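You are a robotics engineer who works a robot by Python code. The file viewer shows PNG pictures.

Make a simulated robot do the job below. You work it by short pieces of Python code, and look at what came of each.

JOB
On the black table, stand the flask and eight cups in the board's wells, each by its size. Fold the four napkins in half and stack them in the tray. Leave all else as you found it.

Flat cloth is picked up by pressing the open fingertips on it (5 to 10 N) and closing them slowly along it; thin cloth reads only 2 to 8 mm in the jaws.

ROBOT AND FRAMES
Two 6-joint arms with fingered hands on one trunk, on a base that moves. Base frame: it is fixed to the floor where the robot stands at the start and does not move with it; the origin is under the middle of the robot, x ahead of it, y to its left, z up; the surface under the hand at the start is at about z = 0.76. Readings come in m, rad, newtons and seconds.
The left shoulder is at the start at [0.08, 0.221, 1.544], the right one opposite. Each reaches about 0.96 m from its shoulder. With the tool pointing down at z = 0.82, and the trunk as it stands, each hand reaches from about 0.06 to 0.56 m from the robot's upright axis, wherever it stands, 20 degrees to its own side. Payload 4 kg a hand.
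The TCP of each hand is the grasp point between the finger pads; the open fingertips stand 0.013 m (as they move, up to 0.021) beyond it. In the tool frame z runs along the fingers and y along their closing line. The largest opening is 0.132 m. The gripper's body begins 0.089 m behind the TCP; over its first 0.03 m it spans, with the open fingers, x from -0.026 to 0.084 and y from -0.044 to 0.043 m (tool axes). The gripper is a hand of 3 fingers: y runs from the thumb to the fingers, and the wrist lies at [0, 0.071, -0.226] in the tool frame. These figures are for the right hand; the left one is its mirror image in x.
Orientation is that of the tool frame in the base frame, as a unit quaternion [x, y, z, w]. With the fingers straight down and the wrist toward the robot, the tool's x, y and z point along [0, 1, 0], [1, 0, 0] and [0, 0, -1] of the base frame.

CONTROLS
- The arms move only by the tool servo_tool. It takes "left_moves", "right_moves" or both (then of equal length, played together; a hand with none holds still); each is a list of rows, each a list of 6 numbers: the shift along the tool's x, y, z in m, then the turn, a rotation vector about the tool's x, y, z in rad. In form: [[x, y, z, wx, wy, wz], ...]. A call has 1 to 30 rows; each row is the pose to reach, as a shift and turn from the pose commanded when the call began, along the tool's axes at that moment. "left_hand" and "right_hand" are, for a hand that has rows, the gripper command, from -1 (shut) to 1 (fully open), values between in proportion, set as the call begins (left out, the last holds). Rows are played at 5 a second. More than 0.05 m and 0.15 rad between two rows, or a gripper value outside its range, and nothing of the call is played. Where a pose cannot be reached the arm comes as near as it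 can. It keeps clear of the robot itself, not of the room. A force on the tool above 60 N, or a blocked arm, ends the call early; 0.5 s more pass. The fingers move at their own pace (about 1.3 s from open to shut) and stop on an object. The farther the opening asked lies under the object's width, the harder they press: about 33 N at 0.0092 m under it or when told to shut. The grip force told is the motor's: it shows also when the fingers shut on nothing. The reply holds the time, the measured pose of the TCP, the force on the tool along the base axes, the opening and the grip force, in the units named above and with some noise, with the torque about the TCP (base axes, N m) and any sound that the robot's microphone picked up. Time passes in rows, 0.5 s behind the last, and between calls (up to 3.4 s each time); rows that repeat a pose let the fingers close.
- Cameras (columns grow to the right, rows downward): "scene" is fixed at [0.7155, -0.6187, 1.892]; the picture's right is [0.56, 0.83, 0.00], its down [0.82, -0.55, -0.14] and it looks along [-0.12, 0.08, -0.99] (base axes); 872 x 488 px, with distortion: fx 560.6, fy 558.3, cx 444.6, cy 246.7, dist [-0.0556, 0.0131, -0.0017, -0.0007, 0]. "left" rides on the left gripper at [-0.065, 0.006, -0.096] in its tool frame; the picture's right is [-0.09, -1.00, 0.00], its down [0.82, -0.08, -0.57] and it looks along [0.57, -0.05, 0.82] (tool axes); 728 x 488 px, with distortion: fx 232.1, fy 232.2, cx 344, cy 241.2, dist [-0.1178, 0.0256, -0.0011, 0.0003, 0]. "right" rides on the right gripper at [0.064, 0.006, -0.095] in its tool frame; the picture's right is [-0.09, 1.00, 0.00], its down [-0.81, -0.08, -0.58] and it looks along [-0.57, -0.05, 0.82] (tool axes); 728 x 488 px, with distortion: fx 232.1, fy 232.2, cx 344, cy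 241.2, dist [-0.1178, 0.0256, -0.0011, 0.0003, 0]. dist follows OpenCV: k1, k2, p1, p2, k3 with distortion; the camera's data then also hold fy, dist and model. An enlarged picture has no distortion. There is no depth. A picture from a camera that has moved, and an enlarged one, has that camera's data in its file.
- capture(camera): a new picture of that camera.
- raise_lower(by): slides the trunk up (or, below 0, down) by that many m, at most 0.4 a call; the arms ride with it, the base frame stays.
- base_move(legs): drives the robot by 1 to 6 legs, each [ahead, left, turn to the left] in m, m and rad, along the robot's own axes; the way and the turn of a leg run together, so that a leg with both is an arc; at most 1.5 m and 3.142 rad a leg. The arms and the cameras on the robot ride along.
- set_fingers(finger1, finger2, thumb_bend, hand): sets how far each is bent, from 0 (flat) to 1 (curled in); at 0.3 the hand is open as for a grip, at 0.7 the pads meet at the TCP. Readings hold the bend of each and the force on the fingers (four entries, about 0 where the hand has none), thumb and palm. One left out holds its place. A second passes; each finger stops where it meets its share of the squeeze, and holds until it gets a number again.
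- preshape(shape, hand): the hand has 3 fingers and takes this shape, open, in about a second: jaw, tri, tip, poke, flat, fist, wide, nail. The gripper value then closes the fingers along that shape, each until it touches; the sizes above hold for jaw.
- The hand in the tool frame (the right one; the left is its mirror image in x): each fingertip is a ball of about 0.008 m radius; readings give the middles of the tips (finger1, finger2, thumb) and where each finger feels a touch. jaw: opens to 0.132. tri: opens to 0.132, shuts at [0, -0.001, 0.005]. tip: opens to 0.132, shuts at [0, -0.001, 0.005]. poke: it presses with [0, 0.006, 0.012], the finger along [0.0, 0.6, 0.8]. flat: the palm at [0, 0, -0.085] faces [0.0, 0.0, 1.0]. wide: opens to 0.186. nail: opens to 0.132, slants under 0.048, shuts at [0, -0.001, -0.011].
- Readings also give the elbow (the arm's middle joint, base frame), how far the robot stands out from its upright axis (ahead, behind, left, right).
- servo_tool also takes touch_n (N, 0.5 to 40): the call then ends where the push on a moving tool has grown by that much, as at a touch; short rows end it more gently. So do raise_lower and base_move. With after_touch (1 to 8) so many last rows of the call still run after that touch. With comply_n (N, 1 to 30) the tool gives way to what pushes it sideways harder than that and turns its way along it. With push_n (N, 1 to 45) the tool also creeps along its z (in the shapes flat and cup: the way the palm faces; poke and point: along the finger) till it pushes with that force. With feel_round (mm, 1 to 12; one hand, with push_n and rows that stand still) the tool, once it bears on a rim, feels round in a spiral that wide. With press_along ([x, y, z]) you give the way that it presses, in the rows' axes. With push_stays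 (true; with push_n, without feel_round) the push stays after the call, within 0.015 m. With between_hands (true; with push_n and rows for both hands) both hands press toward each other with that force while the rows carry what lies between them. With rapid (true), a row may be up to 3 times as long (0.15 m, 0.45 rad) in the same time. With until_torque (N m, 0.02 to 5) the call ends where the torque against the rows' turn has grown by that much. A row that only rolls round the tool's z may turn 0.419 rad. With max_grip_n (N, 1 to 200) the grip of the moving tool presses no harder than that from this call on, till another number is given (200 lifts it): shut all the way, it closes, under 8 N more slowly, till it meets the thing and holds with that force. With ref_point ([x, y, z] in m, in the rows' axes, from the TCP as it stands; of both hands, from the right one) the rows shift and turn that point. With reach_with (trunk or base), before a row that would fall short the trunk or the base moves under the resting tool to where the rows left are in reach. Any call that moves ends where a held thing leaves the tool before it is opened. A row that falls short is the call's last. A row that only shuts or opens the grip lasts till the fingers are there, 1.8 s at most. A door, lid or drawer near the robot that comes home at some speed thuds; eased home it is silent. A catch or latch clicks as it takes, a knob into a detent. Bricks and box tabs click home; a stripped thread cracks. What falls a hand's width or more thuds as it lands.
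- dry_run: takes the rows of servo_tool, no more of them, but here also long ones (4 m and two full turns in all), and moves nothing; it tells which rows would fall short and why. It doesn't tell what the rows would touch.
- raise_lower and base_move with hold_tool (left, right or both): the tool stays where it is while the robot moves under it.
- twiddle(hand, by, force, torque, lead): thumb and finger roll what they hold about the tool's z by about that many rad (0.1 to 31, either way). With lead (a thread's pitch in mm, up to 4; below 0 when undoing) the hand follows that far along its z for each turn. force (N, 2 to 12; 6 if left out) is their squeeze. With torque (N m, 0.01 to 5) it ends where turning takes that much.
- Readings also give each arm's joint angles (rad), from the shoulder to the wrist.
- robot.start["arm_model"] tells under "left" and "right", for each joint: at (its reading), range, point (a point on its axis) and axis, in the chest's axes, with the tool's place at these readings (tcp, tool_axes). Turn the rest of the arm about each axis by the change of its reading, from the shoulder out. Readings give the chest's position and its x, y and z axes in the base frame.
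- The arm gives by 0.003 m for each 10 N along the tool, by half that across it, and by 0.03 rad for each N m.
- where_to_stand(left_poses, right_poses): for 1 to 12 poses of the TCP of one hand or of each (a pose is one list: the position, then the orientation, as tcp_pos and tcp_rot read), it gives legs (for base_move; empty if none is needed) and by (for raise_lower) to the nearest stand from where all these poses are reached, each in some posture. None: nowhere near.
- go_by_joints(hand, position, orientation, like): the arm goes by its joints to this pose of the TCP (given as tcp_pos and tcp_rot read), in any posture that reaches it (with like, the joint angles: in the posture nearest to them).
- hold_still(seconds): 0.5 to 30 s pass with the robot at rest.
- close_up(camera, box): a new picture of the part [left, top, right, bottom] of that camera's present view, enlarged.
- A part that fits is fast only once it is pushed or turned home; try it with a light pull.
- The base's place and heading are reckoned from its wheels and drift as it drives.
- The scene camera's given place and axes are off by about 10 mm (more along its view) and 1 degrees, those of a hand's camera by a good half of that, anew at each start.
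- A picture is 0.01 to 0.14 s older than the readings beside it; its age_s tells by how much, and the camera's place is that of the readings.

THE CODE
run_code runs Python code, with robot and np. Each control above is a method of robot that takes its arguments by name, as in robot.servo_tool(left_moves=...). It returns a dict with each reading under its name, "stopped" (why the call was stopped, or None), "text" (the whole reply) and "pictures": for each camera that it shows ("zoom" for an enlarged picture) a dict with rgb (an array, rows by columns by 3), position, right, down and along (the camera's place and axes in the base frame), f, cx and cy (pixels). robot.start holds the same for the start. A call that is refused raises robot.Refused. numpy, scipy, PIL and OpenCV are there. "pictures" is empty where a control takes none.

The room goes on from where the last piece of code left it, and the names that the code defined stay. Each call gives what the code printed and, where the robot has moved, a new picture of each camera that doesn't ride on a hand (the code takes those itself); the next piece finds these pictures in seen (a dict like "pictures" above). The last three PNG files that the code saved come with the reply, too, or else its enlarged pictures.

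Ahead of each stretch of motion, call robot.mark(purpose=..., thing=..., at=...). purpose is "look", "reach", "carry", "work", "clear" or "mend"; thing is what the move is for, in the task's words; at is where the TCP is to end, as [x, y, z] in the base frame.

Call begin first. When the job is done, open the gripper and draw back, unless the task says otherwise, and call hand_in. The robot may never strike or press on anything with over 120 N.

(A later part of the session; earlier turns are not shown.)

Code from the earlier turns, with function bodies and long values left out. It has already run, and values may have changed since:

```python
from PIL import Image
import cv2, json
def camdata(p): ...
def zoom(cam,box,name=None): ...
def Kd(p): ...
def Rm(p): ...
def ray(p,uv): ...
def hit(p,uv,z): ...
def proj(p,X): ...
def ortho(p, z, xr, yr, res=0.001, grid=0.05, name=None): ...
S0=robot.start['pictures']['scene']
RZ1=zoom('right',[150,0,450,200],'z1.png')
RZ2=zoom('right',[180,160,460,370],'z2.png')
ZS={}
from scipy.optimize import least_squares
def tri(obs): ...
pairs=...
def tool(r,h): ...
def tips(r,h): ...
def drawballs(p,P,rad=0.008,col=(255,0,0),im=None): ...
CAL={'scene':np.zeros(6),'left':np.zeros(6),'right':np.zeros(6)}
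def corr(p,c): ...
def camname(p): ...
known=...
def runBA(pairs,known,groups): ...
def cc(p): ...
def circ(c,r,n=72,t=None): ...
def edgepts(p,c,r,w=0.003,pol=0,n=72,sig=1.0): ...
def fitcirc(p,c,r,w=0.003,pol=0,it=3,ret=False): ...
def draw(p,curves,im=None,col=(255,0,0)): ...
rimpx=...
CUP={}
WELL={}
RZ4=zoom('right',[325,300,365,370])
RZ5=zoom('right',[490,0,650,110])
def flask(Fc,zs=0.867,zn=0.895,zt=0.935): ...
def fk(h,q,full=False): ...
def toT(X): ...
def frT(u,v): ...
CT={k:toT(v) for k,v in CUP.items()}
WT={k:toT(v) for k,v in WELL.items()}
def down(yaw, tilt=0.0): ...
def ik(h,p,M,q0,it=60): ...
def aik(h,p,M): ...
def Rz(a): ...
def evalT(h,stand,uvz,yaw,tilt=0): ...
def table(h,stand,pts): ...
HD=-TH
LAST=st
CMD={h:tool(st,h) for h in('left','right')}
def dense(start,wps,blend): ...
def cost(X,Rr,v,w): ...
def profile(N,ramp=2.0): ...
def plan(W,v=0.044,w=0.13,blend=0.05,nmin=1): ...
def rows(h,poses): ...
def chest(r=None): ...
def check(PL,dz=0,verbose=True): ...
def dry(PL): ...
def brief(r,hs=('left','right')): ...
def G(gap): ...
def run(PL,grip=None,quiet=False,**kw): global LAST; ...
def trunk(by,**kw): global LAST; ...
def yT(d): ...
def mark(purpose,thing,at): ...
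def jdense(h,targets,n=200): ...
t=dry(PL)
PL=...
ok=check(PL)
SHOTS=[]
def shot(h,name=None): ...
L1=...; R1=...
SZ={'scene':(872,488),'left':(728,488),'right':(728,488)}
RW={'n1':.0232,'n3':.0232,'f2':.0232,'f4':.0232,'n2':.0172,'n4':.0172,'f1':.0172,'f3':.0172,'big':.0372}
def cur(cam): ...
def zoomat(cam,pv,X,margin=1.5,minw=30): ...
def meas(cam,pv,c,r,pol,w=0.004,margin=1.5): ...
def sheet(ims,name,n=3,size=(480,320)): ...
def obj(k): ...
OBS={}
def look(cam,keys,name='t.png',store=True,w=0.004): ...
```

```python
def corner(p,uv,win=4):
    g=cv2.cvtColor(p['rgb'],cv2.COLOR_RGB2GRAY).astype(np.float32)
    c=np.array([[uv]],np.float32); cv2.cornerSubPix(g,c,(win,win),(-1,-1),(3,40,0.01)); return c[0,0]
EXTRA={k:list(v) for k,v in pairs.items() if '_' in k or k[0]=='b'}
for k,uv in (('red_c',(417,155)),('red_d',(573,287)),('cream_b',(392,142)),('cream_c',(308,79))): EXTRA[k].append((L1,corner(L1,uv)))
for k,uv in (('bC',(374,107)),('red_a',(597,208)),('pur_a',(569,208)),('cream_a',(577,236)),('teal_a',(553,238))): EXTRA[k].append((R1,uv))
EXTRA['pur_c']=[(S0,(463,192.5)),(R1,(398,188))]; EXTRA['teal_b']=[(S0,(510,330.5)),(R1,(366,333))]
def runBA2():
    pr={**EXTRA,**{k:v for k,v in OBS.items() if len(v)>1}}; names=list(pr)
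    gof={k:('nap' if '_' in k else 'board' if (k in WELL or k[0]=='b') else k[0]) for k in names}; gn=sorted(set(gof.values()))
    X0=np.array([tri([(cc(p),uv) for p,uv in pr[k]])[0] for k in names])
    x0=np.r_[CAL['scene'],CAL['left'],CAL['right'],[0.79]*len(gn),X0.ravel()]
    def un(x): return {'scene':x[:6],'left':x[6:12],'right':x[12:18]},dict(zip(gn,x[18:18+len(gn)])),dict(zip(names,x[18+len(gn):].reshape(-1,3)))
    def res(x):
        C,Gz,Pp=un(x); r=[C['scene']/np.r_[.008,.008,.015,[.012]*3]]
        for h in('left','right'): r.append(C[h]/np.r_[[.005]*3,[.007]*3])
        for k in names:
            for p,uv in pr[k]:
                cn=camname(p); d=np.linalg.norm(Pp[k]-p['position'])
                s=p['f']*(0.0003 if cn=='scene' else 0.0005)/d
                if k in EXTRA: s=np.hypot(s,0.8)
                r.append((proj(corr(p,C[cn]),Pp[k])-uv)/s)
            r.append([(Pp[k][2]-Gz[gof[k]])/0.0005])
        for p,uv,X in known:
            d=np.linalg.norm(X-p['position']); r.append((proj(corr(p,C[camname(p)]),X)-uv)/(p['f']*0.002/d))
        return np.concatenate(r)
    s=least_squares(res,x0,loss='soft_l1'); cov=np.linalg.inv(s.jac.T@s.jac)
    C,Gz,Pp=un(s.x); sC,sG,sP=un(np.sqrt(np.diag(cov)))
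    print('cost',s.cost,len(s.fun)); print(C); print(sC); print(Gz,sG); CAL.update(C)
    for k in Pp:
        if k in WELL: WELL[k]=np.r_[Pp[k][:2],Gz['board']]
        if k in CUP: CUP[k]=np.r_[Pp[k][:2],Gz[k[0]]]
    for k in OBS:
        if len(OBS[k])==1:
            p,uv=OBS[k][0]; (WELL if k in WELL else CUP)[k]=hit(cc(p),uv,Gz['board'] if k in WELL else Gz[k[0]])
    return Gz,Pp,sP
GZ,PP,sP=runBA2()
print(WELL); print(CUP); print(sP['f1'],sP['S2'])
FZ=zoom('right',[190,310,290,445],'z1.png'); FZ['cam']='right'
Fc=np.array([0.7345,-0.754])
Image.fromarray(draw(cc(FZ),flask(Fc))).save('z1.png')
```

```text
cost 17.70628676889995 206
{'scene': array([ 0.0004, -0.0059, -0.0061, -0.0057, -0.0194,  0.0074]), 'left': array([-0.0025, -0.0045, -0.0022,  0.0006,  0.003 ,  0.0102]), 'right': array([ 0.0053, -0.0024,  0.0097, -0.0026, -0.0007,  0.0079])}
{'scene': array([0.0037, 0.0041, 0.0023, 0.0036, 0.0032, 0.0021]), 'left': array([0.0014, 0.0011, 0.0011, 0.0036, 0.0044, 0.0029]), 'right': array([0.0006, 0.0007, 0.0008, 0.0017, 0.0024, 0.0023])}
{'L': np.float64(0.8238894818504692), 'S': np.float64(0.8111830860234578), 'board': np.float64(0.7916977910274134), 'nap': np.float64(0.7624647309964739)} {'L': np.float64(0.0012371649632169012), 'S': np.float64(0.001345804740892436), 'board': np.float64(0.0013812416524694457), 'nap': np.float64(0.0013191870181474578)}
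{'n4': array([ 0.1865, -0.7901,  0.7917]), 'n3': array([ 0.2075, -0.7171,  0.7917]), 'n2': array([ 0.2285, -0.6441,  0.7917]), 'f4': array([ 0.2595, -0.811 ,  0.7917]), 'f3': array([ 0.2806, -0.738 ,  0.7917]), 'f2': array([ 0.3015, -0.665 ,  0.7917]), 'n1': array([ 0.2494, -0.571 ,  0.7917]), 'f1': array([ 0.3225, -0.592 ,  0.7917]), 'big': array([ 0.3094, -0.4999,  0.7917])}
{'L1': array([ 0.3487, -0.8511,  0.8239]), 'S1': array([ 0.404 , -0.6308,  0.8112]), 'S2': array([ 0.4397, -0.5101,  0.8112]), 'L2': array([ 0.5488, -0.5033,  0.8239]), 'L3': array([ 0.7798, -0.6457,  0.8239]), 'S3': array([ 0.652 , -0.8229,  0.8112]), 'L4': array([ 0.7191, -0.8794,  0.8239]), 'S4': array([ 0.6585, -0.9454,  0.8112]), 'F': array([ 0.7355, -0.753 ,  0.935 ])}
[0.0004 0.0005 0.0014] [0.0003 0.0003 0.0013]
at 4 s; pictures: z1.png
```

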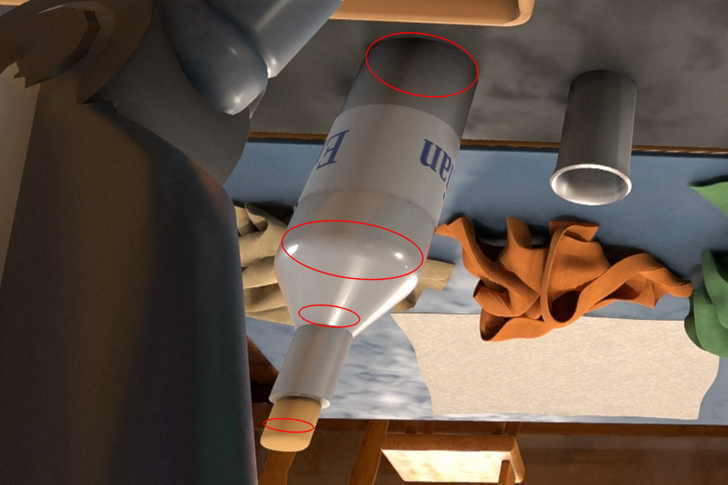

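```python
def bias(h): return tool(LAST,h)[0]-CMD[h][0]
def goto(h,p,M=None,via=(),v=0.044,w=0.13,blend=0.05,grip=None,nmin=1,comp=True,**kw):
    p=np.array(p,float)-(bias(h) if comp else 0); M=CMD[h][1] if M is None else M
    PL=plan({h:list(via)+[(p,M)]},v,w,blend,nmin)
    if not check(PL): raise Exception('plan bad')
    return run(PL,grip=None if grip is None else {h:grip},**kw)
def hold(h,n,grip=None,**kw): return run({h:[CMD[h]]*n},grip=None if grip is None else {h:grip},**kw)
g=[*CUP['S2'][:2],0.802]
mark('reach','small cup',g)
trunk(-0.075)
goto('right',g,v=0.025)
R2=shot('right','r.png')
r=hold('right',1,grip=-1,max_grip_n=12)
print(r['right_fingertips'],r['right_finger forces'])
R3=shot('right','r2.png')
```

```text
t=5.4 stop=None chest z 1.469
 left p=[0.5283 0.0612 0.9272] err(mm)=[-1.7  1.2  2.1] rot=[-0.003  0.002 -0.001] F=[-0.4, -1.0, -0.1] gap=0.0498 grip=0.1
 right p=[ 0.4382 -0.509   0.8615] err(mm)=[-1.2  0.6  1.4] rot=[0.    0.002 0.001] F=[0.6, 1.3, 2.5] gap=0.0576 grip=0.2
right rows 4 margins [1.33 1.28 1.08 2.18 0.68 1.07] dmax 0.617 dq 0.08 elbow zmin 1.10
t=6.7 stop=None chest z 1.469
 right p=[ 0.4396 -0.5094  0.8015] err(mm)=[-1.3  1.3  0.9] rot=[0.    0.002 0.001] F=[0.8, 1.6, 2.9] gap=0.0576 grip=0.0
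  >> right joints allow a turn about the tool's z of: [5.061, -0.873]
t=8.5 stop=None chest z 1.469
 right p=[ 0.4396 -0.5095  0.8014] err(mm)=[-1.3  1.2  0.8] rot=[0.    0.002 0.001] F=[0.7, 1.3, 2.3] gap=0.0294 grip=11.7
  >> right joints allow a turn about the tool's z of: [5.061, -0.873]
[[0.0115, 0.0214, 0.005], [-0.0124, 0.0226, 0.0044], [-0.0001, -0.0214, 0.0027]] [5.5, 5.4, 0.0, 0.0, 10.3, 0.1]
at 8 s; pictures: scene, r.png, r2.png
```

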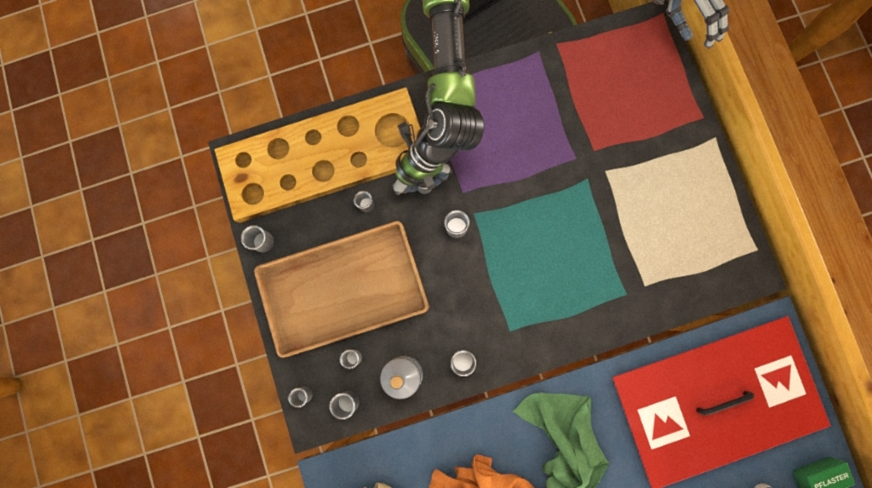

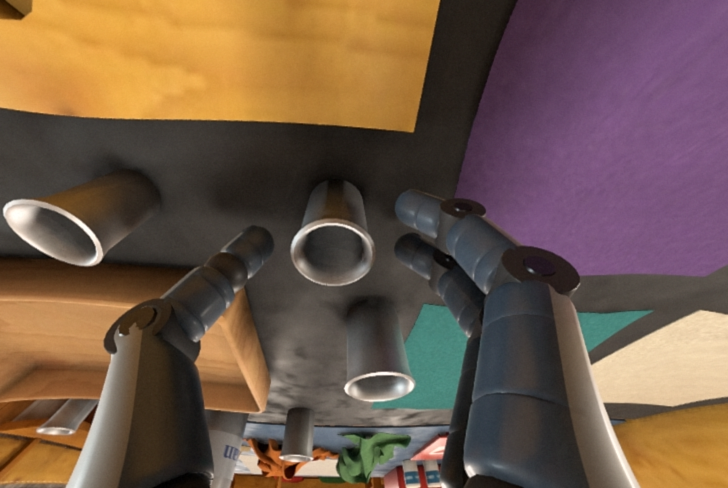

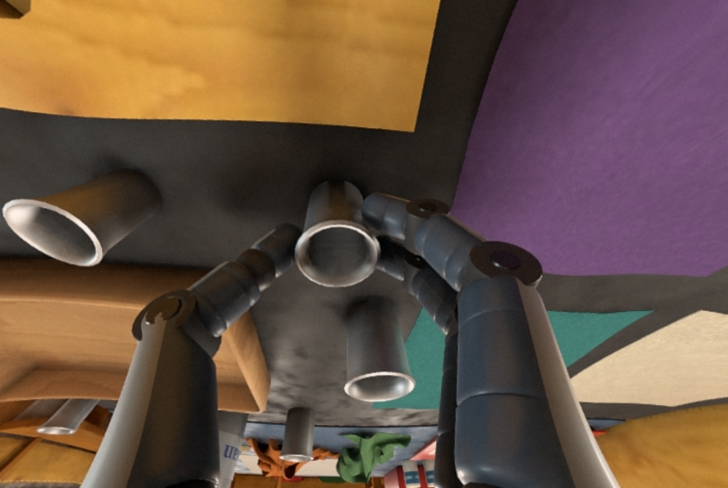

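```python
for k in ('S2','S1','L2'):
    c,r,pol=obj(k); c2,r2,q=fitcirc(cc(R2),c,r,0.003,-1); print(k,c2,((c2-c)*1000).round(1),2*r2,q)
    if q>0.7: OBS[k].append((R2,proj(cc(R2),c2)))
HC={'S':0.0505,'L':0.063}; RB={'S':0.0152,'L':0.0212}; RR={'S':0.0179,'L':0.0238}
def inhand(k,name='z1.png',zrim=None):
    """rim centre in tool frame, and base centre from the body's outline"""
    pv=cur('right'); tp,tM=tool(LAST,'right'); cls=k[0]
    c0=np.array([tp[0],tp[1],tp[2]+zrim])
    X=np.vstack([circ(c0,RR[cls],24),circ(c0-[0,0,HC[cls]],RB[cls],24)])
    z=zoomat('right',pv,X,1.35); p=cc(z)
    c,r,q=fitcirc(p,c0,RR[cls],0.004,-1)
    im=draw(p,[circ(c,r),circ(c-[0,0,HC[cls]],RB[cls])])
    Image.fromarray(im).save(name)
    print('rim',c,'dia %.4f q %.2f'%(2*r,q),'tool(mm)',(tM.T@(c-tp)*1000).round(1))
    return z,c
z,c=inhand('S2',zrim=0.8112-0.8014)
Image.fromarray(draw(cc(R2),[circ(CUP['S2'],0.0179),circ(CUP['S2']-[0,0,HC['S']],RB['S'])])[160:300,260:410]).resize((900,840),Image.LANCZOS).save('z2.png')
```

```text
S2 [ 0.441  -0.5107  0.8112] [ 1.3 -0.6  0. ] 0.03493181943887462 0.8055555555555556
S1 [ 0.4041 -0.6317  0.8112] [ 0.1 -1.   0. ] 0.036808327635792934 1.0
L2 [ 0.5487 -0.5035  0.8239] [-0.1 -0.3  0. ] 0.04848658719856888 0.6388888888888888
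rim [ 0.4414 -0.5088  0.8112] dia 0.0358 q 0.75 tool(mm) [-1.7  0.9 -9.8]
at 8 s; pictures: z1.png, z2.png
```

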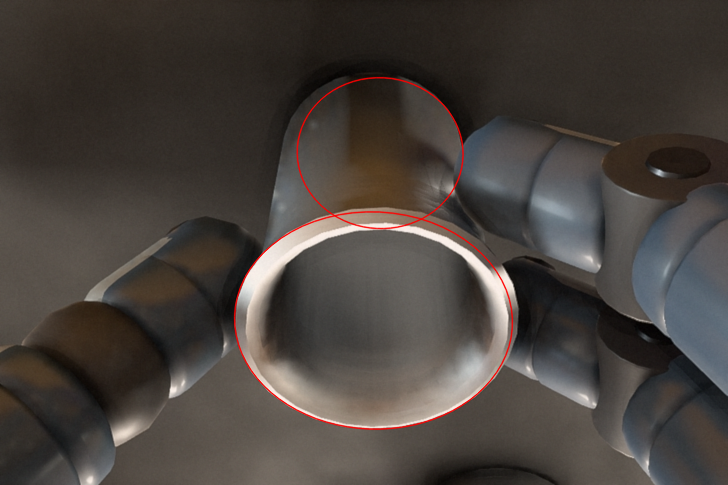

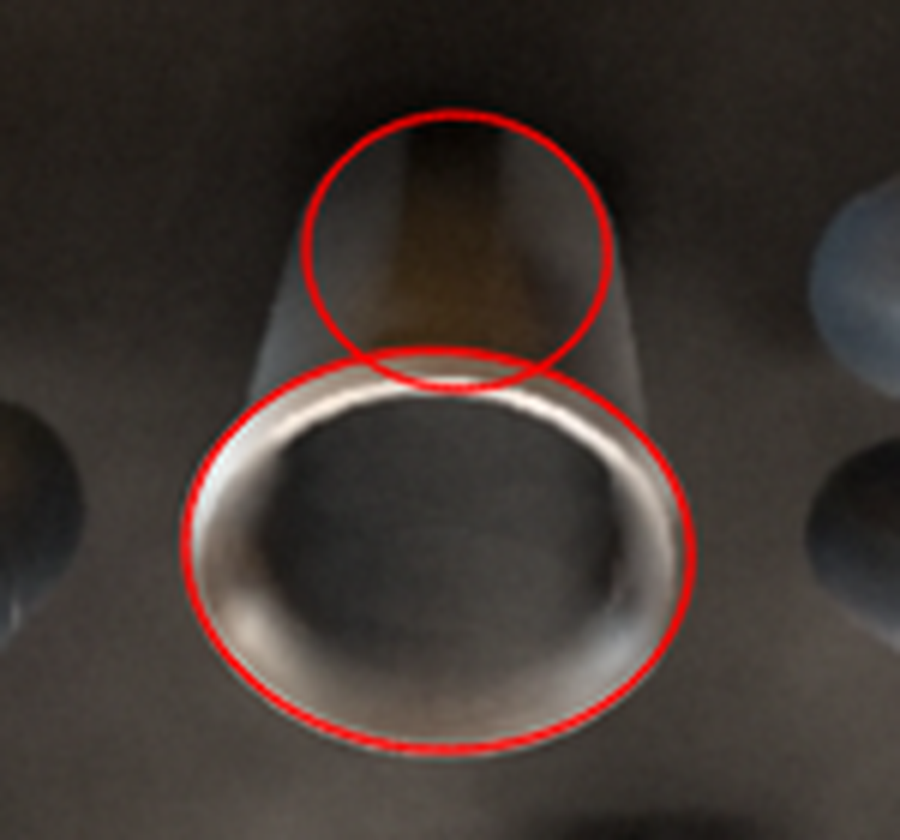

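```python
ZT=0.761
def carry(k,wk,yaw,zgrasp,zc,clear=0.012,off=(0,0)):
    p0=CMD['right'][0]; tgt=np.array([WELL[wk][0]+off[0],WELL[wk][1]+off[1],zgrasp+(WELL[wk][2]-ZT)+clear])
    mark('carry',{'S':'small cup','L':'large cup','F':'flask'}[k[0]],[*tgt[:2],tgt[2]-clear-0.02])
    M=down(yT(yaw)); b=bias('right')
    via=[([p0[0],p0[1],zc],None),([tgt[0]-b[0],tgt[1]-b[1],zc],M)]
    return goto('right',tgt,M,via=via,v=0.04,blend=0.04)
carry('S2','f1',100,0.8014,0.868)
R4=shot('right','r.png')
z,c=inhand('S2',zrim=0.0118)
look('right',['f2','big'],'z2.png');
```

```text
right rows 8 margins [0.99 1.19 0.93 2.19 0.67 0.76] dmax 0.609 dq 0.10 elbow zmin 1.10
t=10.6 stop=None chest z 1.469
 right p=[ 0.3224 -0.5921  0.8444] err(mm)=[-1.4  1.1  1.1] rot=[0.    0.002 0.001] F=[0.8, 1.1, 1.6] gap=0.0289 grip=12.3
  >> right joints allow a turn about the tool's z of: [1.571, -0.524]
rim [ 0.3234 -0.5913  0.8562] dia 0.0341 q 0.68 tool(mm) [ -0.9   0.9 -11.8]
f2 [ 0.3016 -0.665   0.7917] d(mm) [0.2 0. ] dia 0.0466 q 1.00
big [ 0.3094 -0.4998  0.7917] d(mm) [-0.   0.1] dia 0.0743 q 0.96
at 11 s; pictures: scene, r.png, z1.png, z2.png
```

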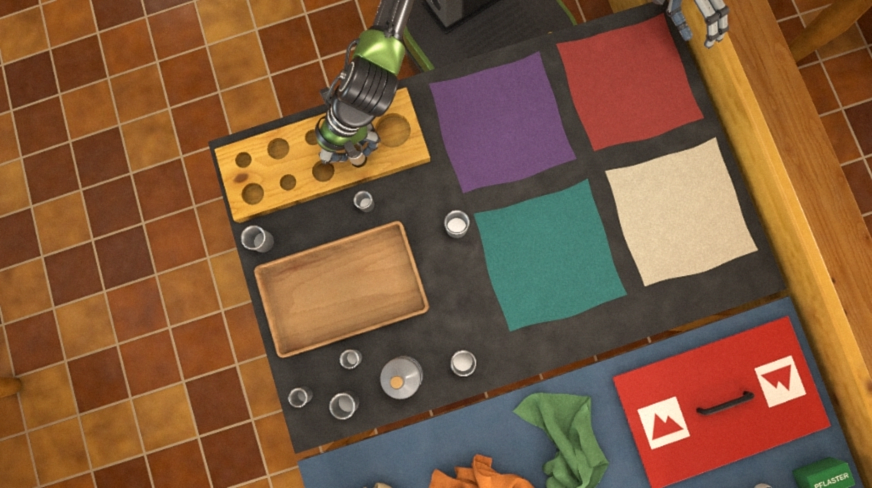

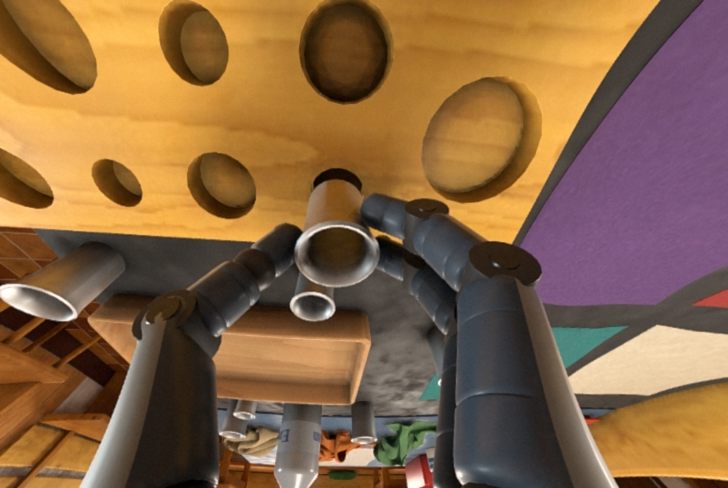

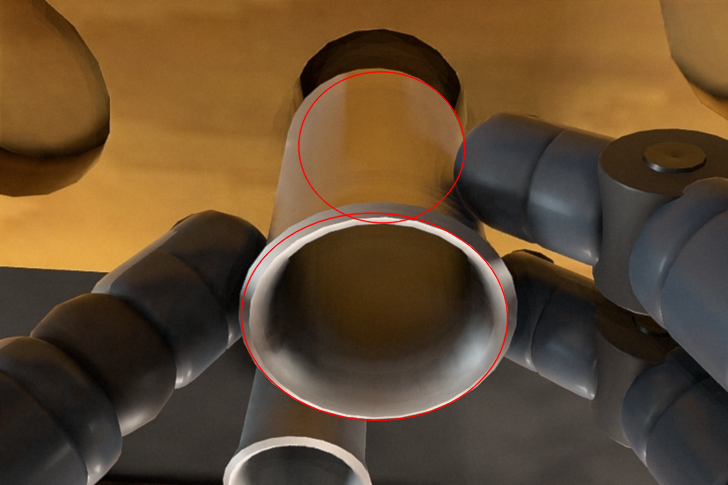

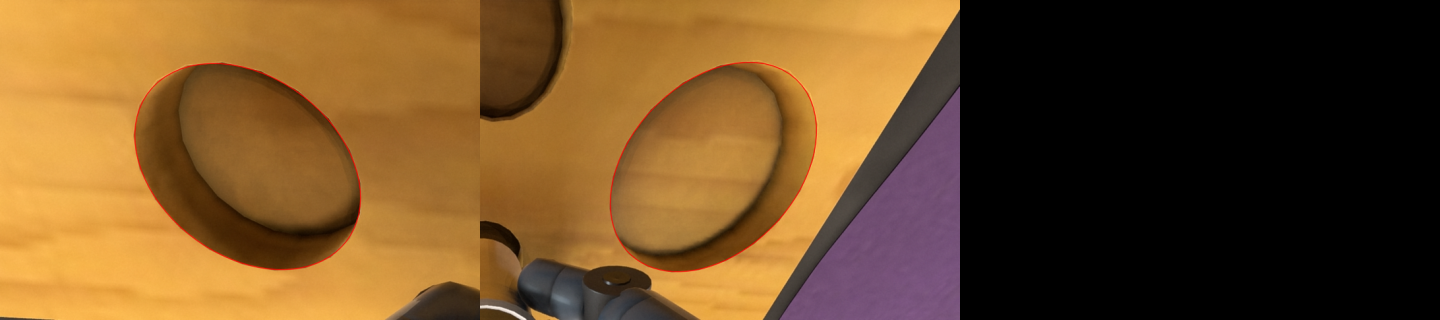

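```python
def lower(h,z,dxy=(0,0),step=0.005,touch=3.5,**kw):
    p0,M=CMD[h]; b=bias(h); z1=z-b[2]; n=int(np.ceil((p0[2]-z1)/step))
    poses=[(np.array([p0[0]+dxy[0]*min(1,(i+1)/1.5),p0[1]+dxy[1]*min(1,(i+1)/1.5),p0[2]+(z1-p0[2])*(i+1)/n]),M) for i in range(n)]
    r=run({h:poses},touch_n=touch,**kw)
    if r['stopped']: CMD[h]=(tool(r,h)[0]-b,M)
    return r
r=lower('right',0.8095)
R5=shot('right','r.png')
```

```text
t=12.8 stop=stopped in row 7 (right hand): the force on the tool changed by as much as was asked; the commanded pose now lies on the row's line, as far along as the tool got chest z 1.469
 right p=[ 0.3232 -0.5924  0.8127] err(mm)=[0. 0. 0.] rot=[0.    0.002 0.001] F=[-0.4, -0.2, 0.0] gap=0.0291 grip=11.6
  >> right joints allow a turn about the tool's z of: [1.745, -0.524] | stopped in row 7 (right hand): the force on the tool changed by as much as was asked; the commanded pose now lies on the row's line, as far along as the tool got
at 13 s; pictures: scene, r.png
```

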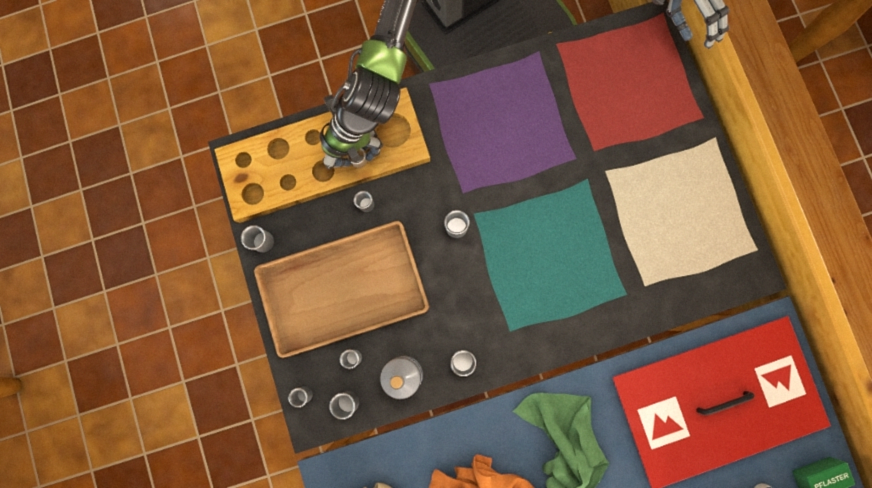

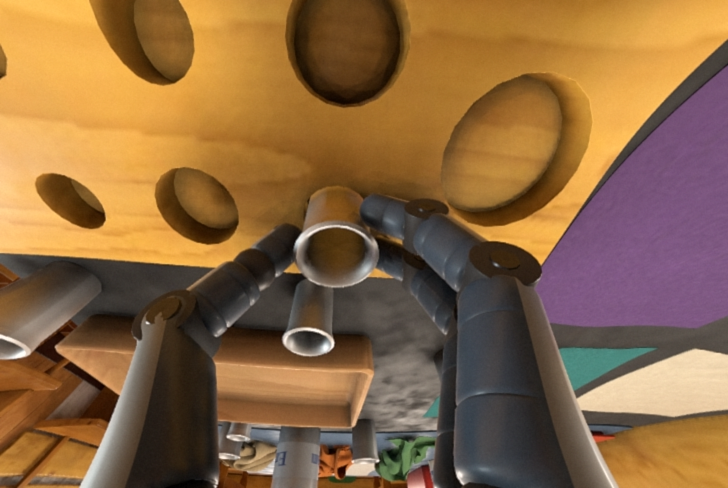

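```python
BI={'right':np.array([-0.0013,0.0011,0.0010]),'left':np.array([-0.0017,0.0012,0.0015])}
CMD['right']=(np.array([0.3238,-0.5932,0.8127]),CMD['right'][1])
def lower(h,z,dxy=(0,0),step=0.005,touch=3.5,**kw):
    p0,M=CMD[h]; z1=z-BI[h][2]; n=int(np.ceil((p0[2]-z1)/step))
    poses=[(np.array([p0[0]+dxy[0]*min(1,(i+1)/1.5),p0[1]+dxy[1]*min(1,(i+1)/1.5),p0[2]+(z1-p0[2])*(i+1)/n]),M) for i in range(n)]
    r=run({h:poses},touch_n=touch,**kw)
    if r['stopped']: CMD[h]=(np.array([*poses[-1][0][:2],tool(r,h)[0][2]]),M)
    return r
def bias(h): return BI[h]
OPEN={'S':0.056,'L':0.068,'F':0.098}; NAME={'S':'small cup','L':'large cup','F':'flask'}
ZG={'S':0.8025,'L':0.812,'F':0.862}
def release(k):
    mark('clear',NAME[k[0]],CMD['right'][0]+BI['right']+[0,0,0.05])
    return hold('right',1,grip=G(OPEN[k[0]]))
def nextcup(k,yaw,zc,dz=0.0):
    p0=CMD['right'][0]; g=np.array([*CUP[k][:2],ZG[k[0]]]); M=down(yT(yaw)); b=BI['right']
    mark('reach',NAME[k[0]],g)
    via=[([p0[0],p0[1],min(zc,p0[2]+0.03)],CMD['right'][1]),([p0[0],p0[1],zc],None),([g[0]-b[0],g[1]-b[1],zc],M)]
    return goto('right',g+[0,0,dz],M,via=via,v=0.04,blend=0.035,grip=G(OPEN[k[0]]))
def close(f=12):
    r=hold('right',1,grip=-1,max_grip_n=f); print(r['right_fingertips'],r['right_finger forces']); return r
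release('S2')
nextcup('S1',100,0.872)
R6=shot('right','r.png')
c,r_,q=fitcirc(cc(R6),CUP['S1']+[0,0,0.0015],0.0179,0.003,-1); print(c,r_*2,q, 'off',(c-tool(LAST,'right')[0])*1000)
if np.linalg.norm((c-tool(LAST,'right')[0])[:2])<0.003: close()
```

```text
t=14.2 stop=None chest z 1.469
 right p=[ 0.3223 -0.592   0.8126] err(mm)=[-1.5  1.2 -0.1] rot=[0.    0.002 0.001] F=[0.2, 0.0, -0.1] gap=0.0556 grip=0.1
  >> right joints allow a turn about the tool's z of: [1.745, -0.524]
right rows 7 margins [0.99 1.19 0.96 2.23 0.8  0.76] dmax 0.651 dq 0.17 elbow zmin 1.10
t=16.1 stop=None chest z 1.469
 right p=[ 0.4043 -0.6311  0.8018] err(mm)=[-1.   0.8  0.3] rot=[0.    0.002 0.001] F=[0.5, 0.1, 0.3] gap=0.0557 grip=0.1
  >> right joints allow a turn about the tool's z of: [1.396, -0.698]
[ 0.403  -0.6302  0.8127] 0.03548952773743448 0.8888888888888888 off [-1.2657  0.9491 10.8831]
t=17.9 stop=None chest z 1.469
 right p=[ 0.404  -0.631   0.8013] err(mm)=[-1.3  0.9 -0.2] rot=[0.    0.002 0.001] F=[0.0, 0.1, 0.6] gap=0.0280 grip=12.3
  >> right joints allow a turn about the tool's z of: [1.396, -0.698]
[[0.0127, 0.0205, 0.0039], [-0.0123, 0.0214, 0.0057], [-0.0004, -0.0221, 0.003]] [5.5, 5.0, 0.0, 0.0, 10.6, 0.0]
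at 18 s; pictures: scene, r.png
```

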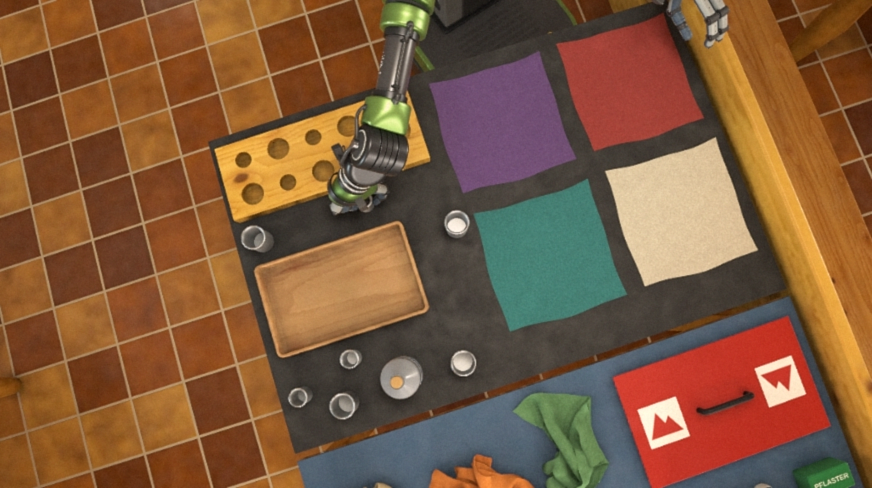

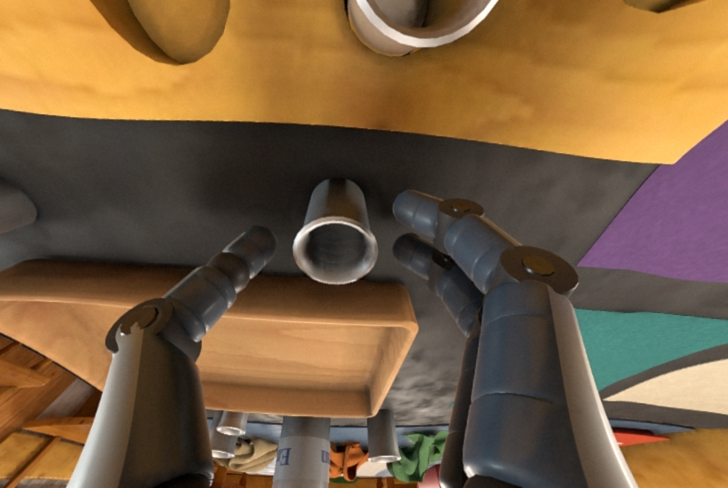

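```python
def hover_check(k,wk,zgrasp,name='z1.png'):
    pv=cur('right'); tp,tM=tool(LAST,'right'); cls=k[0]
    zb=tp[2]-(zgrasp-ZT); cb=np.array([*WELL[wk][:2],zb]); cr=cb+[0,0,HC[cls]+0.0015]
    X=np.vstack([circ(cr,RR[cls],24),circ(WELL[wk],RW[wk],24)])
    z=zoomat('right',pv,X,1.2); p=cc(z)
    im=draw(p,[circ(cb,RB[cls]),circ(cr,RR[cls])]); im=draw(p,[circ(WELL[wk],RW[wk])],im,(0,255,0))
    Image.fromarray(im).resize((1092,727),Image.LANCZOS).save(name)
    print('px per mm at foot %.1f'%(1.5*p['f']*0.001/((cb-p['position'])@p['along'])))
    return z
carry('S1','n2',90,0.8013,0.880)
hover_check('S1','n2',0.8013)
look('right',['n1','n3','f2','f3'],None);
```

```text
right rows 9 margins [0.75 1.19 0.91 2.24 0.77 0.67] dmax 0.643 dq 0.14 elbow zmin 1.10
t=20.2 stop=None chest z 1.469
 right p=[ 0.2285 -0.6447  0.8426] err(mm)=[-1.3  0.5 -0.4] rot=[0.003 0.004 0.001] F=[-0.1, 0.4, -0.7] gap=0.0279 grip=12.0
  >> right joints allow a turn about the tool's z of: [1.571, -0.524]
px per mm at foot 8.4
n1 [ 0.2493 -0.5708  0.7917] d(mm) [-0.1  0.2] dia 0.0467 q 0.82
n3 [ 0.2075 -0.7171  0.7917] d(mm) [0.1 0. ] dia 0.0467 q 1.00
f2 [ 0.3015 -0.665   0.7917] d(mm) [0.1 0. ] dia 0.0467 q 0.67
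f3 [ 0.2803 -0.7381  0.7917] d(mm) [-0.3 -0.2] dia 0.0354 q 0.61
at 20 s; pictures: scene, z1.png
```

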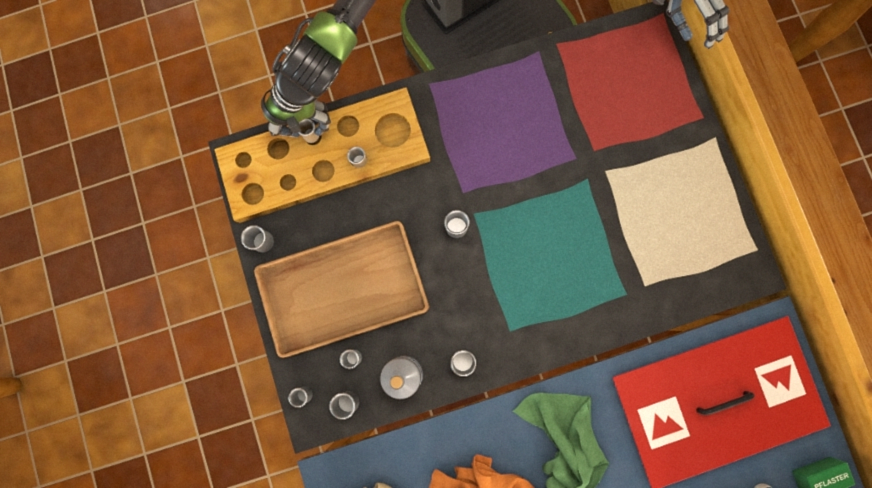

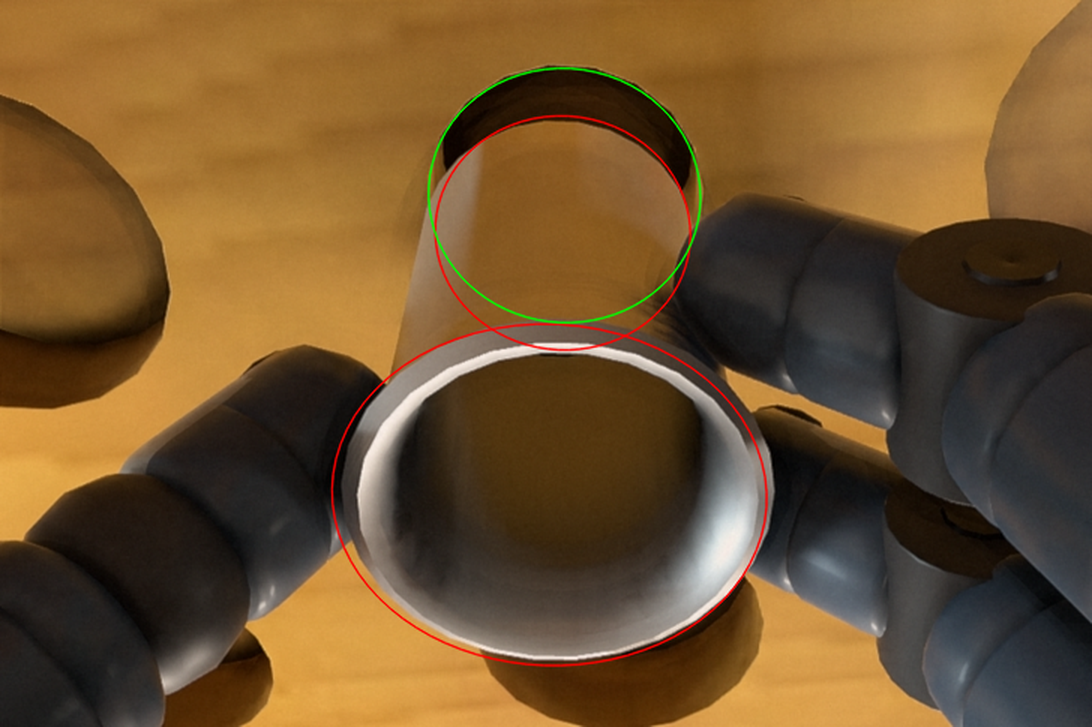

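```python
BI['right']=np.array([-0.0013,0.0008,0.0])
def seat(k,zgrasp,dxy=(0,0),touch=3.5):
    ze=zgrasp+0.0112
    r=lower('right',ze-0.003,dxy,touch=touch); z=tool(r,'right')[0][2]
    print('seated at %.4f, expected %.4f'%(z,ze)); return abs(z-ze)<0.0035
def grab(k,f=12):
    p=shot('right','r.png'); tp=tool(LAST,'right')[0]
    c,r_,q=fitcirc(cc(p),CUP[k]+[0,0,0.0015],RR[k[0]],0.003,-1); print(k,c,'dia %.4f q %.2f'%(r_*2,q),'off',((c-tp)*1000).round(1))
    if np.linalg.norm((c-tp)[:2])>0.003: raise Exception('off centre')
    r=close(f); return tool(r,'right')[0][2]
if seat('S1',0.8013):
    release('S1'); nextcup('L2',105,0.875); zg=grab('L2')
    carry('L2','n1',90,zg,0.892); hover_check('L2','n1',zg)
```

```text
t=22.4 stop=stopped in row 7 (right hand): the force on the tool changed by as much as was asked; the commanded pose now lies on the row's line, as far along as the tool got chest z 1.469
 right p=[ 0.229  -0.6448  0.8129] err(mm)=[0. 0. 0.] rot=[0.003 0.004 0.001] F=[0.0, -0.6, 0.8] gap=0.0275 grip=11.8
  >> right joints allow a turn about the tool's z of: [1.92, -0.524] | stopped in row 7 (right hand): the force on the tool changed by as much as was asked; the commanded pose now lies on the row's line, as far along as the tool got
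seated at 0.8129, expected 0.8125
t=23.7 stop=None chest z 1.469
 right p=[ 0.2281 -0.6443  0.8128] err(mm)=[-1.7  0.9 -0.1] rot=[0.001 0.004 0.001] F=[0.3, -0.6, -0.5] gap=0.0552 grip=0.0
  >> right joints allow a turn about the tool's z of: [1.92, -0.524]
right rows 14 margins [0.74 1.19 0.89 2.16 0.68 0.68] dmax 0.675 dq 0.15 elbow zmin 1.10
t=26.9 stop=None chest z 1.469
 right p=[ 0.5493 -0.5029  0.8122] err(mm)=[-0.8  1.2  0.2] rot=[-0.002  0.    -0.002] F=[-0.1, -0.7, 0.0] gap=0.0676 grip=0.0
  >> right joints allow a turn about the tool's z of: [0.873, -0.873]
L2 [ 0.5489 -0.5037  0.8254] dia 0.0457 q 0.83 off [-0.4 -0.8 13.2]
t=28.7 stop=None chest z 1.469
 right p=[ 0.5488 -0.503   0.8119] err(mm)=[-1.3  1.1 -0.1] rot=[-0.004 -0.002 -0.002] F=[-0.1, -0.7, -0.2] gap=0.0390 grip=9.0
  >> right joints allow a turn about the tool's z of: [0.873, -0.873]
[[0.012, 0.0273, 0.005], [-0.0118, 0.0271, 0.0046], [-0.0003, -0.0285, 0.0039]] [5.2, 4.9, 0.0, 0.1, 10.2, 0.0]
right rows 12 margins [0.89 1.05 0.72 2.17 0.59 0.79] dmax 0.666 dq 0.17 elbow zmin 1.09
t=31.7 stop=None chest z 1.469
 right p=[ 0.2497 -0.5705  0.8542] err(mm)=[-1.   1.3 -0.4] rot=[ 0.004 -0.003 -0.003] F=[0.1, -1.0, -1.5] gap=0.0393 grip=12.1
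  >> right joints allow a turn about the tool's z of: [1.222, -0.524]
px per mm at foot 6.3
at 32 s; pictures: scene, r.png, z1.png
```

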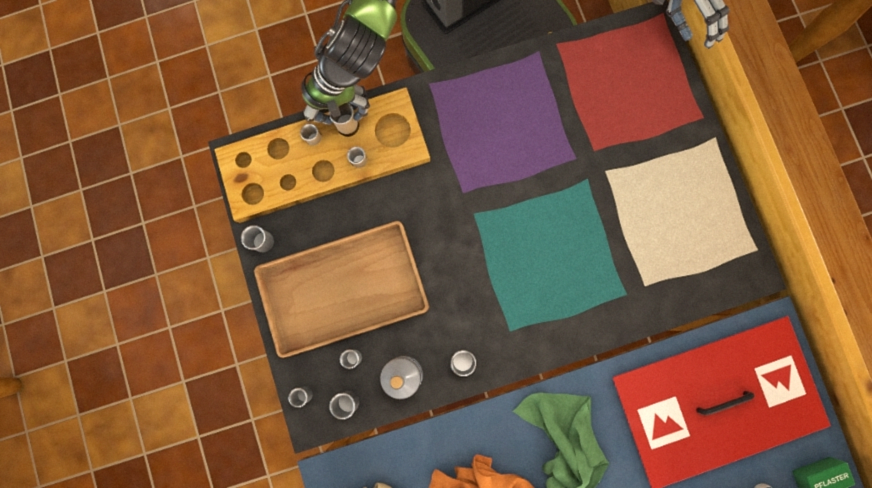

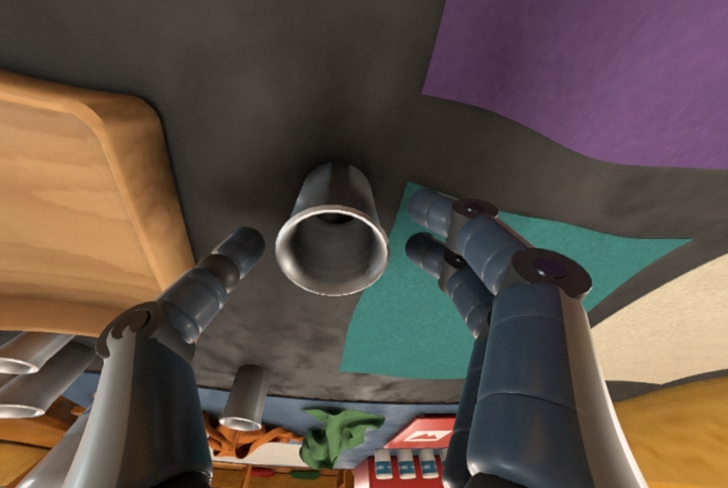

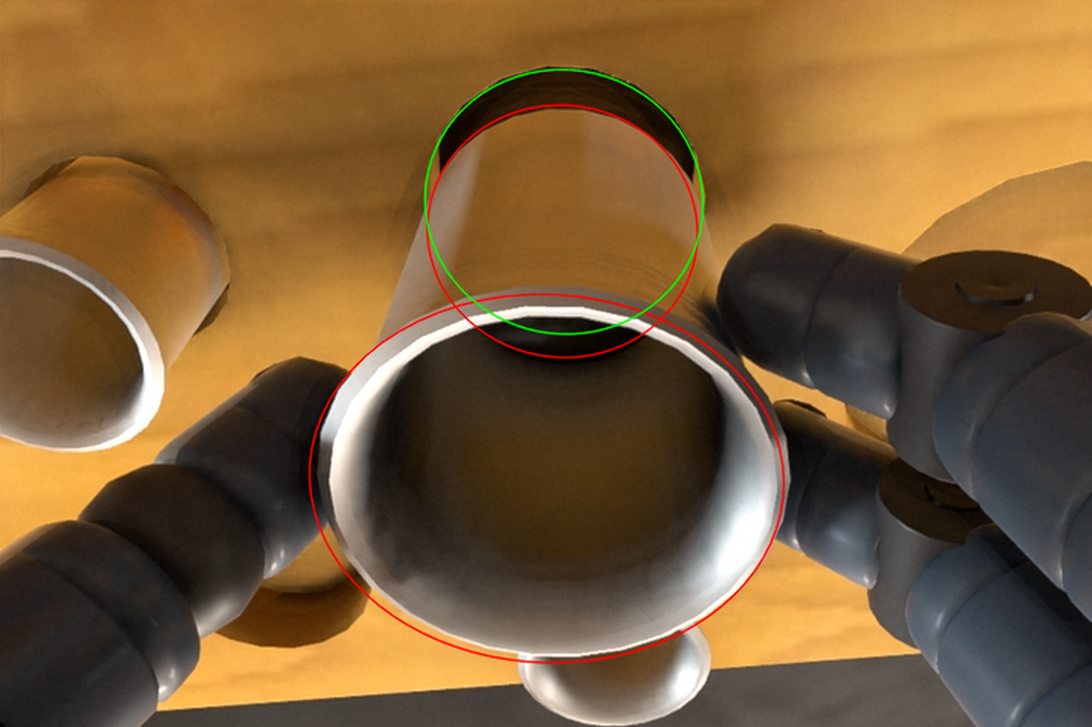

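```python
OPENR={'S':0.050,'L':0.060,'F':0.088}
def release(k):
    mark('clear',NAME[k[0]],CMD['right'][0]+BI['right']+[0,0,0.05])
    return hold('right',1,grip=G(OPENR[k[0]]))
if seat('L2',zg): release('L2')
yy=np.radians(np.arange(60,171,5))
def bestyaw(stand,p,zs):
    m=[min(evalT('right',stand,[*p,z],y)[0] for z in zs) for y in yy]; i=int(np.argmax(m)); return round(m[i],2),int(round(np.degrees(yy[i])))
for u0 in (-0.16,-0.14,-0.12):
  for v0 in (0.40,0.43,0.46):
    s=(u0,v0,HD,1.469); a={k:bestyaw(s,p,zs) for k,p,zs in (('F',CT['F'],(0.862,0.915)),('big',WT['big'],(0.873,0.915)),('S3',CT['S3'],(0.8,0.88)))}
    for H in (1.41,1.435):
        s=(u0,v0,HD,H); b={k:bestyaw(s,CT[k],(0.805,0.89)) for k in ('L3','L4','S4','L1')}; b.update({k:bestyaw(s,WT[k],(0.815,0.89)) for k in ('f2','f3','f4','n3','n4')})
        print(u0,v0,H,str({**a,**b}).replace('np.float64',''))
```

```text
t=34.0 stop=stopped in row 7 (right hand): the force on the tool changed by as much as was asked; the commanded pose now lies on the row's line, as far along as the tool got chest z 1.469
 right p=[ 0.2496 -0.5705  0.8232] err(mm)=[0. 0. 0.] rot=[ 0.004 -0.003 -0.003] F=[0.3, 0.0, 0.2] gap=0.0395 grip=11.7
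  >> right joints allow a turn about the tool's z of: [1.396, -0.524] | stopped in row 7 (right hand): the force on the tool changed by as much as was asked; the commanded pose now lies on the row's line, as far along as the tool got
seated at 0.8232, expected 0.8231
t=35.1 stop=None chest z 1.469
 right p=[ 0.2494 -0.5703  0.8232] err(mm)=[-1.3  1.5  0. ] rot=[ 0.004 -0.003 -0.003] F=[0.2, 0.0, -0.1] gap=0.0593 grip=0.1
  >> right joints allow a turn about the tool's z of: [1.396, -0.524]
-0.16 0.4 1.41 {'F': ((0.36), 160), 'big': ((0.34), 165), 'S3': ((0.43), 150), 'L3': ((0.16), 170), 'L4': ((0.24), 155), 'S4': ((0.38), 140), 'L1': ((0.41), 95), 'f2': ((0.19), 115), 'f3': ((0.2), 90), 'f4': ((0.26), 75), 'n3': ((0.12), 75), 'n4': ((0.17), 60)}
-0.16 0.4 1.435 {'F': ((0.36), 160), 'big': ((0.34), 165), 'S3': ((0.43), 150), 'L3': ((0.05), 170), 'L4': ((0.14), 160), 'S4': ((0.28), 145), 'L1': ((0.47), 95), 'f2': ((0.26), 115), 'f3': ((0.27), 90), 'f4': ((0.33), 75), 'n3': ((0.14), 70), 'n4': ((0.24), 60)}
-0.16 0.43 1.41 {'F': ((0.37), 160), 'big': ((0.31), 155), 'S3': ((0.41), 145), 'L3': ((0.22), 170), 'L4': ((0.22), 155), 'S4': ((0.34), 140), 'L1': ((0.44), 95), 'f2': ((0.19), 105), 'f3': ((0.22), 85), 'f4': ((0.28), 70), 'n3': ((0.14), 65), 'n4': ((0.2), 60)}
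-0.16 0.43 1.435 {'F': ((0.37), 160), 'big': ((0.31), 155), 'S3': ((0.41), 145), 'L3': ((0.1), 170), 'L4': ((0.12), 160), 'S4': ((0.24), 145), 'L1': ((0.5), 95), 'f2': ((0.26), 105), 'f3': ((0.29), 85), 'f4': ((0.35), 75), 'n3': ((0.17), 60), 'n4': ((0.27), 60)}
-0.16 0.46 1.41 {'F': ((0.37), 155), 'big': ((0.26), 150), 'S3': ((0.39), 145), 'L3': ((0.26), 170), 'L4': ((0.18), 150), 'S4': ((0.28), 140), 'L1': ((0.47), 95), 'f2': ((0.2), 95), 'f3': ((0.24), 80), 'f4': ((0.32), 70), 'n3': ((0.16), 60), 'n4': ((0.23), 60)}
-0.16 0.46 1.435 {'F': ((0.37), 155), 'big': ((0.26), 150), 'S3': ((0.39), 145), 'L3': ((0.15), 170), 'L4': ((0.08), 155), 'S4': ((0.18), 145), 'L1': ((0.53), 95), 'f2': ((0.27), 95), 'f3': ((0.31), 80), 'f4': ((0.39), 70), 'n3': ((0.22), 60), 'n4': ((0.3), 60)}
-0.14 0.4 1.41 {'F': ((0.47), 155), 'big': ((0.32), 170), 'S3': ((0.53), 145), 'L3': ((0.29), 170), 'L4': ((0.36), 150), 'S4': ((0.49), 135), 'L1': ((0.37), 90), 'f2': ((0.17), 110), 'f3': ((0.18), 85), 'f4': ((0.24), 70), 'n3': ((0.08), 70), 'n4': ((0.15), 60)}
-0.14 0.4 1.435 {'F': ((0.47), 155), 'big': ((0.32), 170), 'S3': ((0.53), 145), 'L3': ((0.18), 170), 'L4': ((0.26), 155), 'S4': ((0.39), 140), 'L1': ((0.43), 90), 'f2': ((0.22), 110), 'f3': ((0.25), 85), 'f4': ((0.3), 70), 'n3': ((0.1), 65), 'n4': ((0.19), 60)}
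-0.14 0.43 1.41 {'F': ((0.47), 155), 'big': ((0.28), 160), 'S3': ((0.51), 140), 'L3': ((0.35), 170), 'L4': ((0.32), 145), 'S4': ((0.44), 135), 'L1': ((0.41), 90), 'f2': ((0.17), 100), 'f3': ((0.2), 80), 'f4': ((0.26), 65), 'n3': ((0.12), 60), 'n4': ((0.18), 60)}
-0.14 0.43 1.435 {'F': ((0.47), 155), 'big': ((0.28), 160), 'S3': ((0.51), 140), 'L3': ((0.23), 170), 'L4': ((0.23), 150), 'S4': ((0.35), 140), 'L1': ((0.47), 90), 'f2': ((0.23), 100), 'f3': ((0.26), 80), 'f4': ((0.33), 70), 'n3': ((0.13), 60), 'n4': ((0.24), 60)}
-0.14 0.46 1.41 {'F': ((0.48), 150), 'big': ((0.24), 150), 'S3': ((0.49), 140), 'L3': ((0.37), 165), 'L4': ((0.29), 145), 'S4': ((0.39), 135), 'L1': ((0.44), 90), 'f2': ((0.18), 90), 'f3': ((0.22), 75), 'f4': ((0.3), 65), 'n3': ((0.14), 60), 'n4': ((0.21), 60)}
-0.14 0.46 1.435 {'F': ((0.48), 150), 'big': ((0.24), 150), 'S3': ((0.49), 140), 'L3': ((0.28), 170), 'L4': ((0.2), 150), 'S4': ((0.29), 140), 'L1': ((0.5), 90), 'f2': ((0.24), 90), 'f3': ((0.29), 75), 'f4': ((0.37), 65), 'n3': ((0.16), 60), 'n4': ((0.28), 60)}
-0.12 0.4 1.41 {'F': ((0.57), 150), 'big': ((0.31), 170), 'S3': ((0.63), 140), 'L3': ((0.41), 170), 'L4': ((0.45), 140), 'S4': ((0.57), 125), 'L1': ((0.34), 90), 'f2': ((0.14), 110), 'f3': ((0.15), 85), 'f4': ((0.22), 65), 'n3': ((0.05), 60), 'n4': ((0.13), 60)}
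-0.12 0.4 1.435 {'F': ((0.57), 150), 'big': ((0.31), 170), 'S3': ((0.63), 140), 'L3': ((0.3), 170), 'L4': ((0.37), 150), 'S4': ((0.5), 135), 'L1': ((0.4), 90), 'f2': ((0.18), 110), 'f3': ((0.21), 80), 'f4': ((0.28), 65), 'n3': ((0.05), 60), 'n4': ((0.14), 60)}
-0.12 0.43 1.41 {'F': ((0.57), 145), 'big': ((0.25), 165), 'S3': ((0.6), 135), 'L3': ((0.45), 165), 'L4': ((0.43), 140), 'S4': ((0.52), 125), 'L1': ((0.38), 85), 'f2': ((0.14), 100), 'f3': ((0.17), 75), 'f4': ((0.25), 60), 'n3': ((0.07), 60), 'n4': ((0.16), 60)}
-0.12 0.43 1.435 {'F': ((0.57), 145), 'big': ((0.25), 165), 'S3': ((0.6), 135), 'L3': ((0.36), 170), 'L4': ((0.34), 145), 'S4': ((0.45), 135), 'L1': ((0.44), 85), 'f2': ((0.17), 95), 'f3': ((0.24), 75), 'f4': ((0.31), 65), 'n3': ((0.07), 60), 'n4': ((0.2), 60)}
-0.12 0.46 1.41 {'F': ((0.59), 145), 'big': ((0.2), 155), 'S3': ((0.59), 135), 'L3': ((0.48), 160), 'L4': ((0.41), 140), 'S4': ((0.47), 125), 'L1': ((0.41), 85), 'f2': ((0.15), 90), 'f3': ((0.2), 70), 'f4': ((0.28), 60), 'n3': ((0.11), 60), 'n4': ((0.19), 60)}
-0.12 0.46 1.435 {'F': ((0.59), 145), 'big': ((0.2), 155), 'S3': ((0.59), 135), 'L3': ((0.38), 165), 'L4': ((0.31), 145), 'S4': ((0.39), 135), 'L1': ((0.47), 85), 'f2': ((0.2), 85), 'f3': ((0.26), 70), 'f4': ((0.35), 60), 'n3': ((0.11), 60), 'n4': ((0.26), 60)}
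at 35 s; pictures: scene
```

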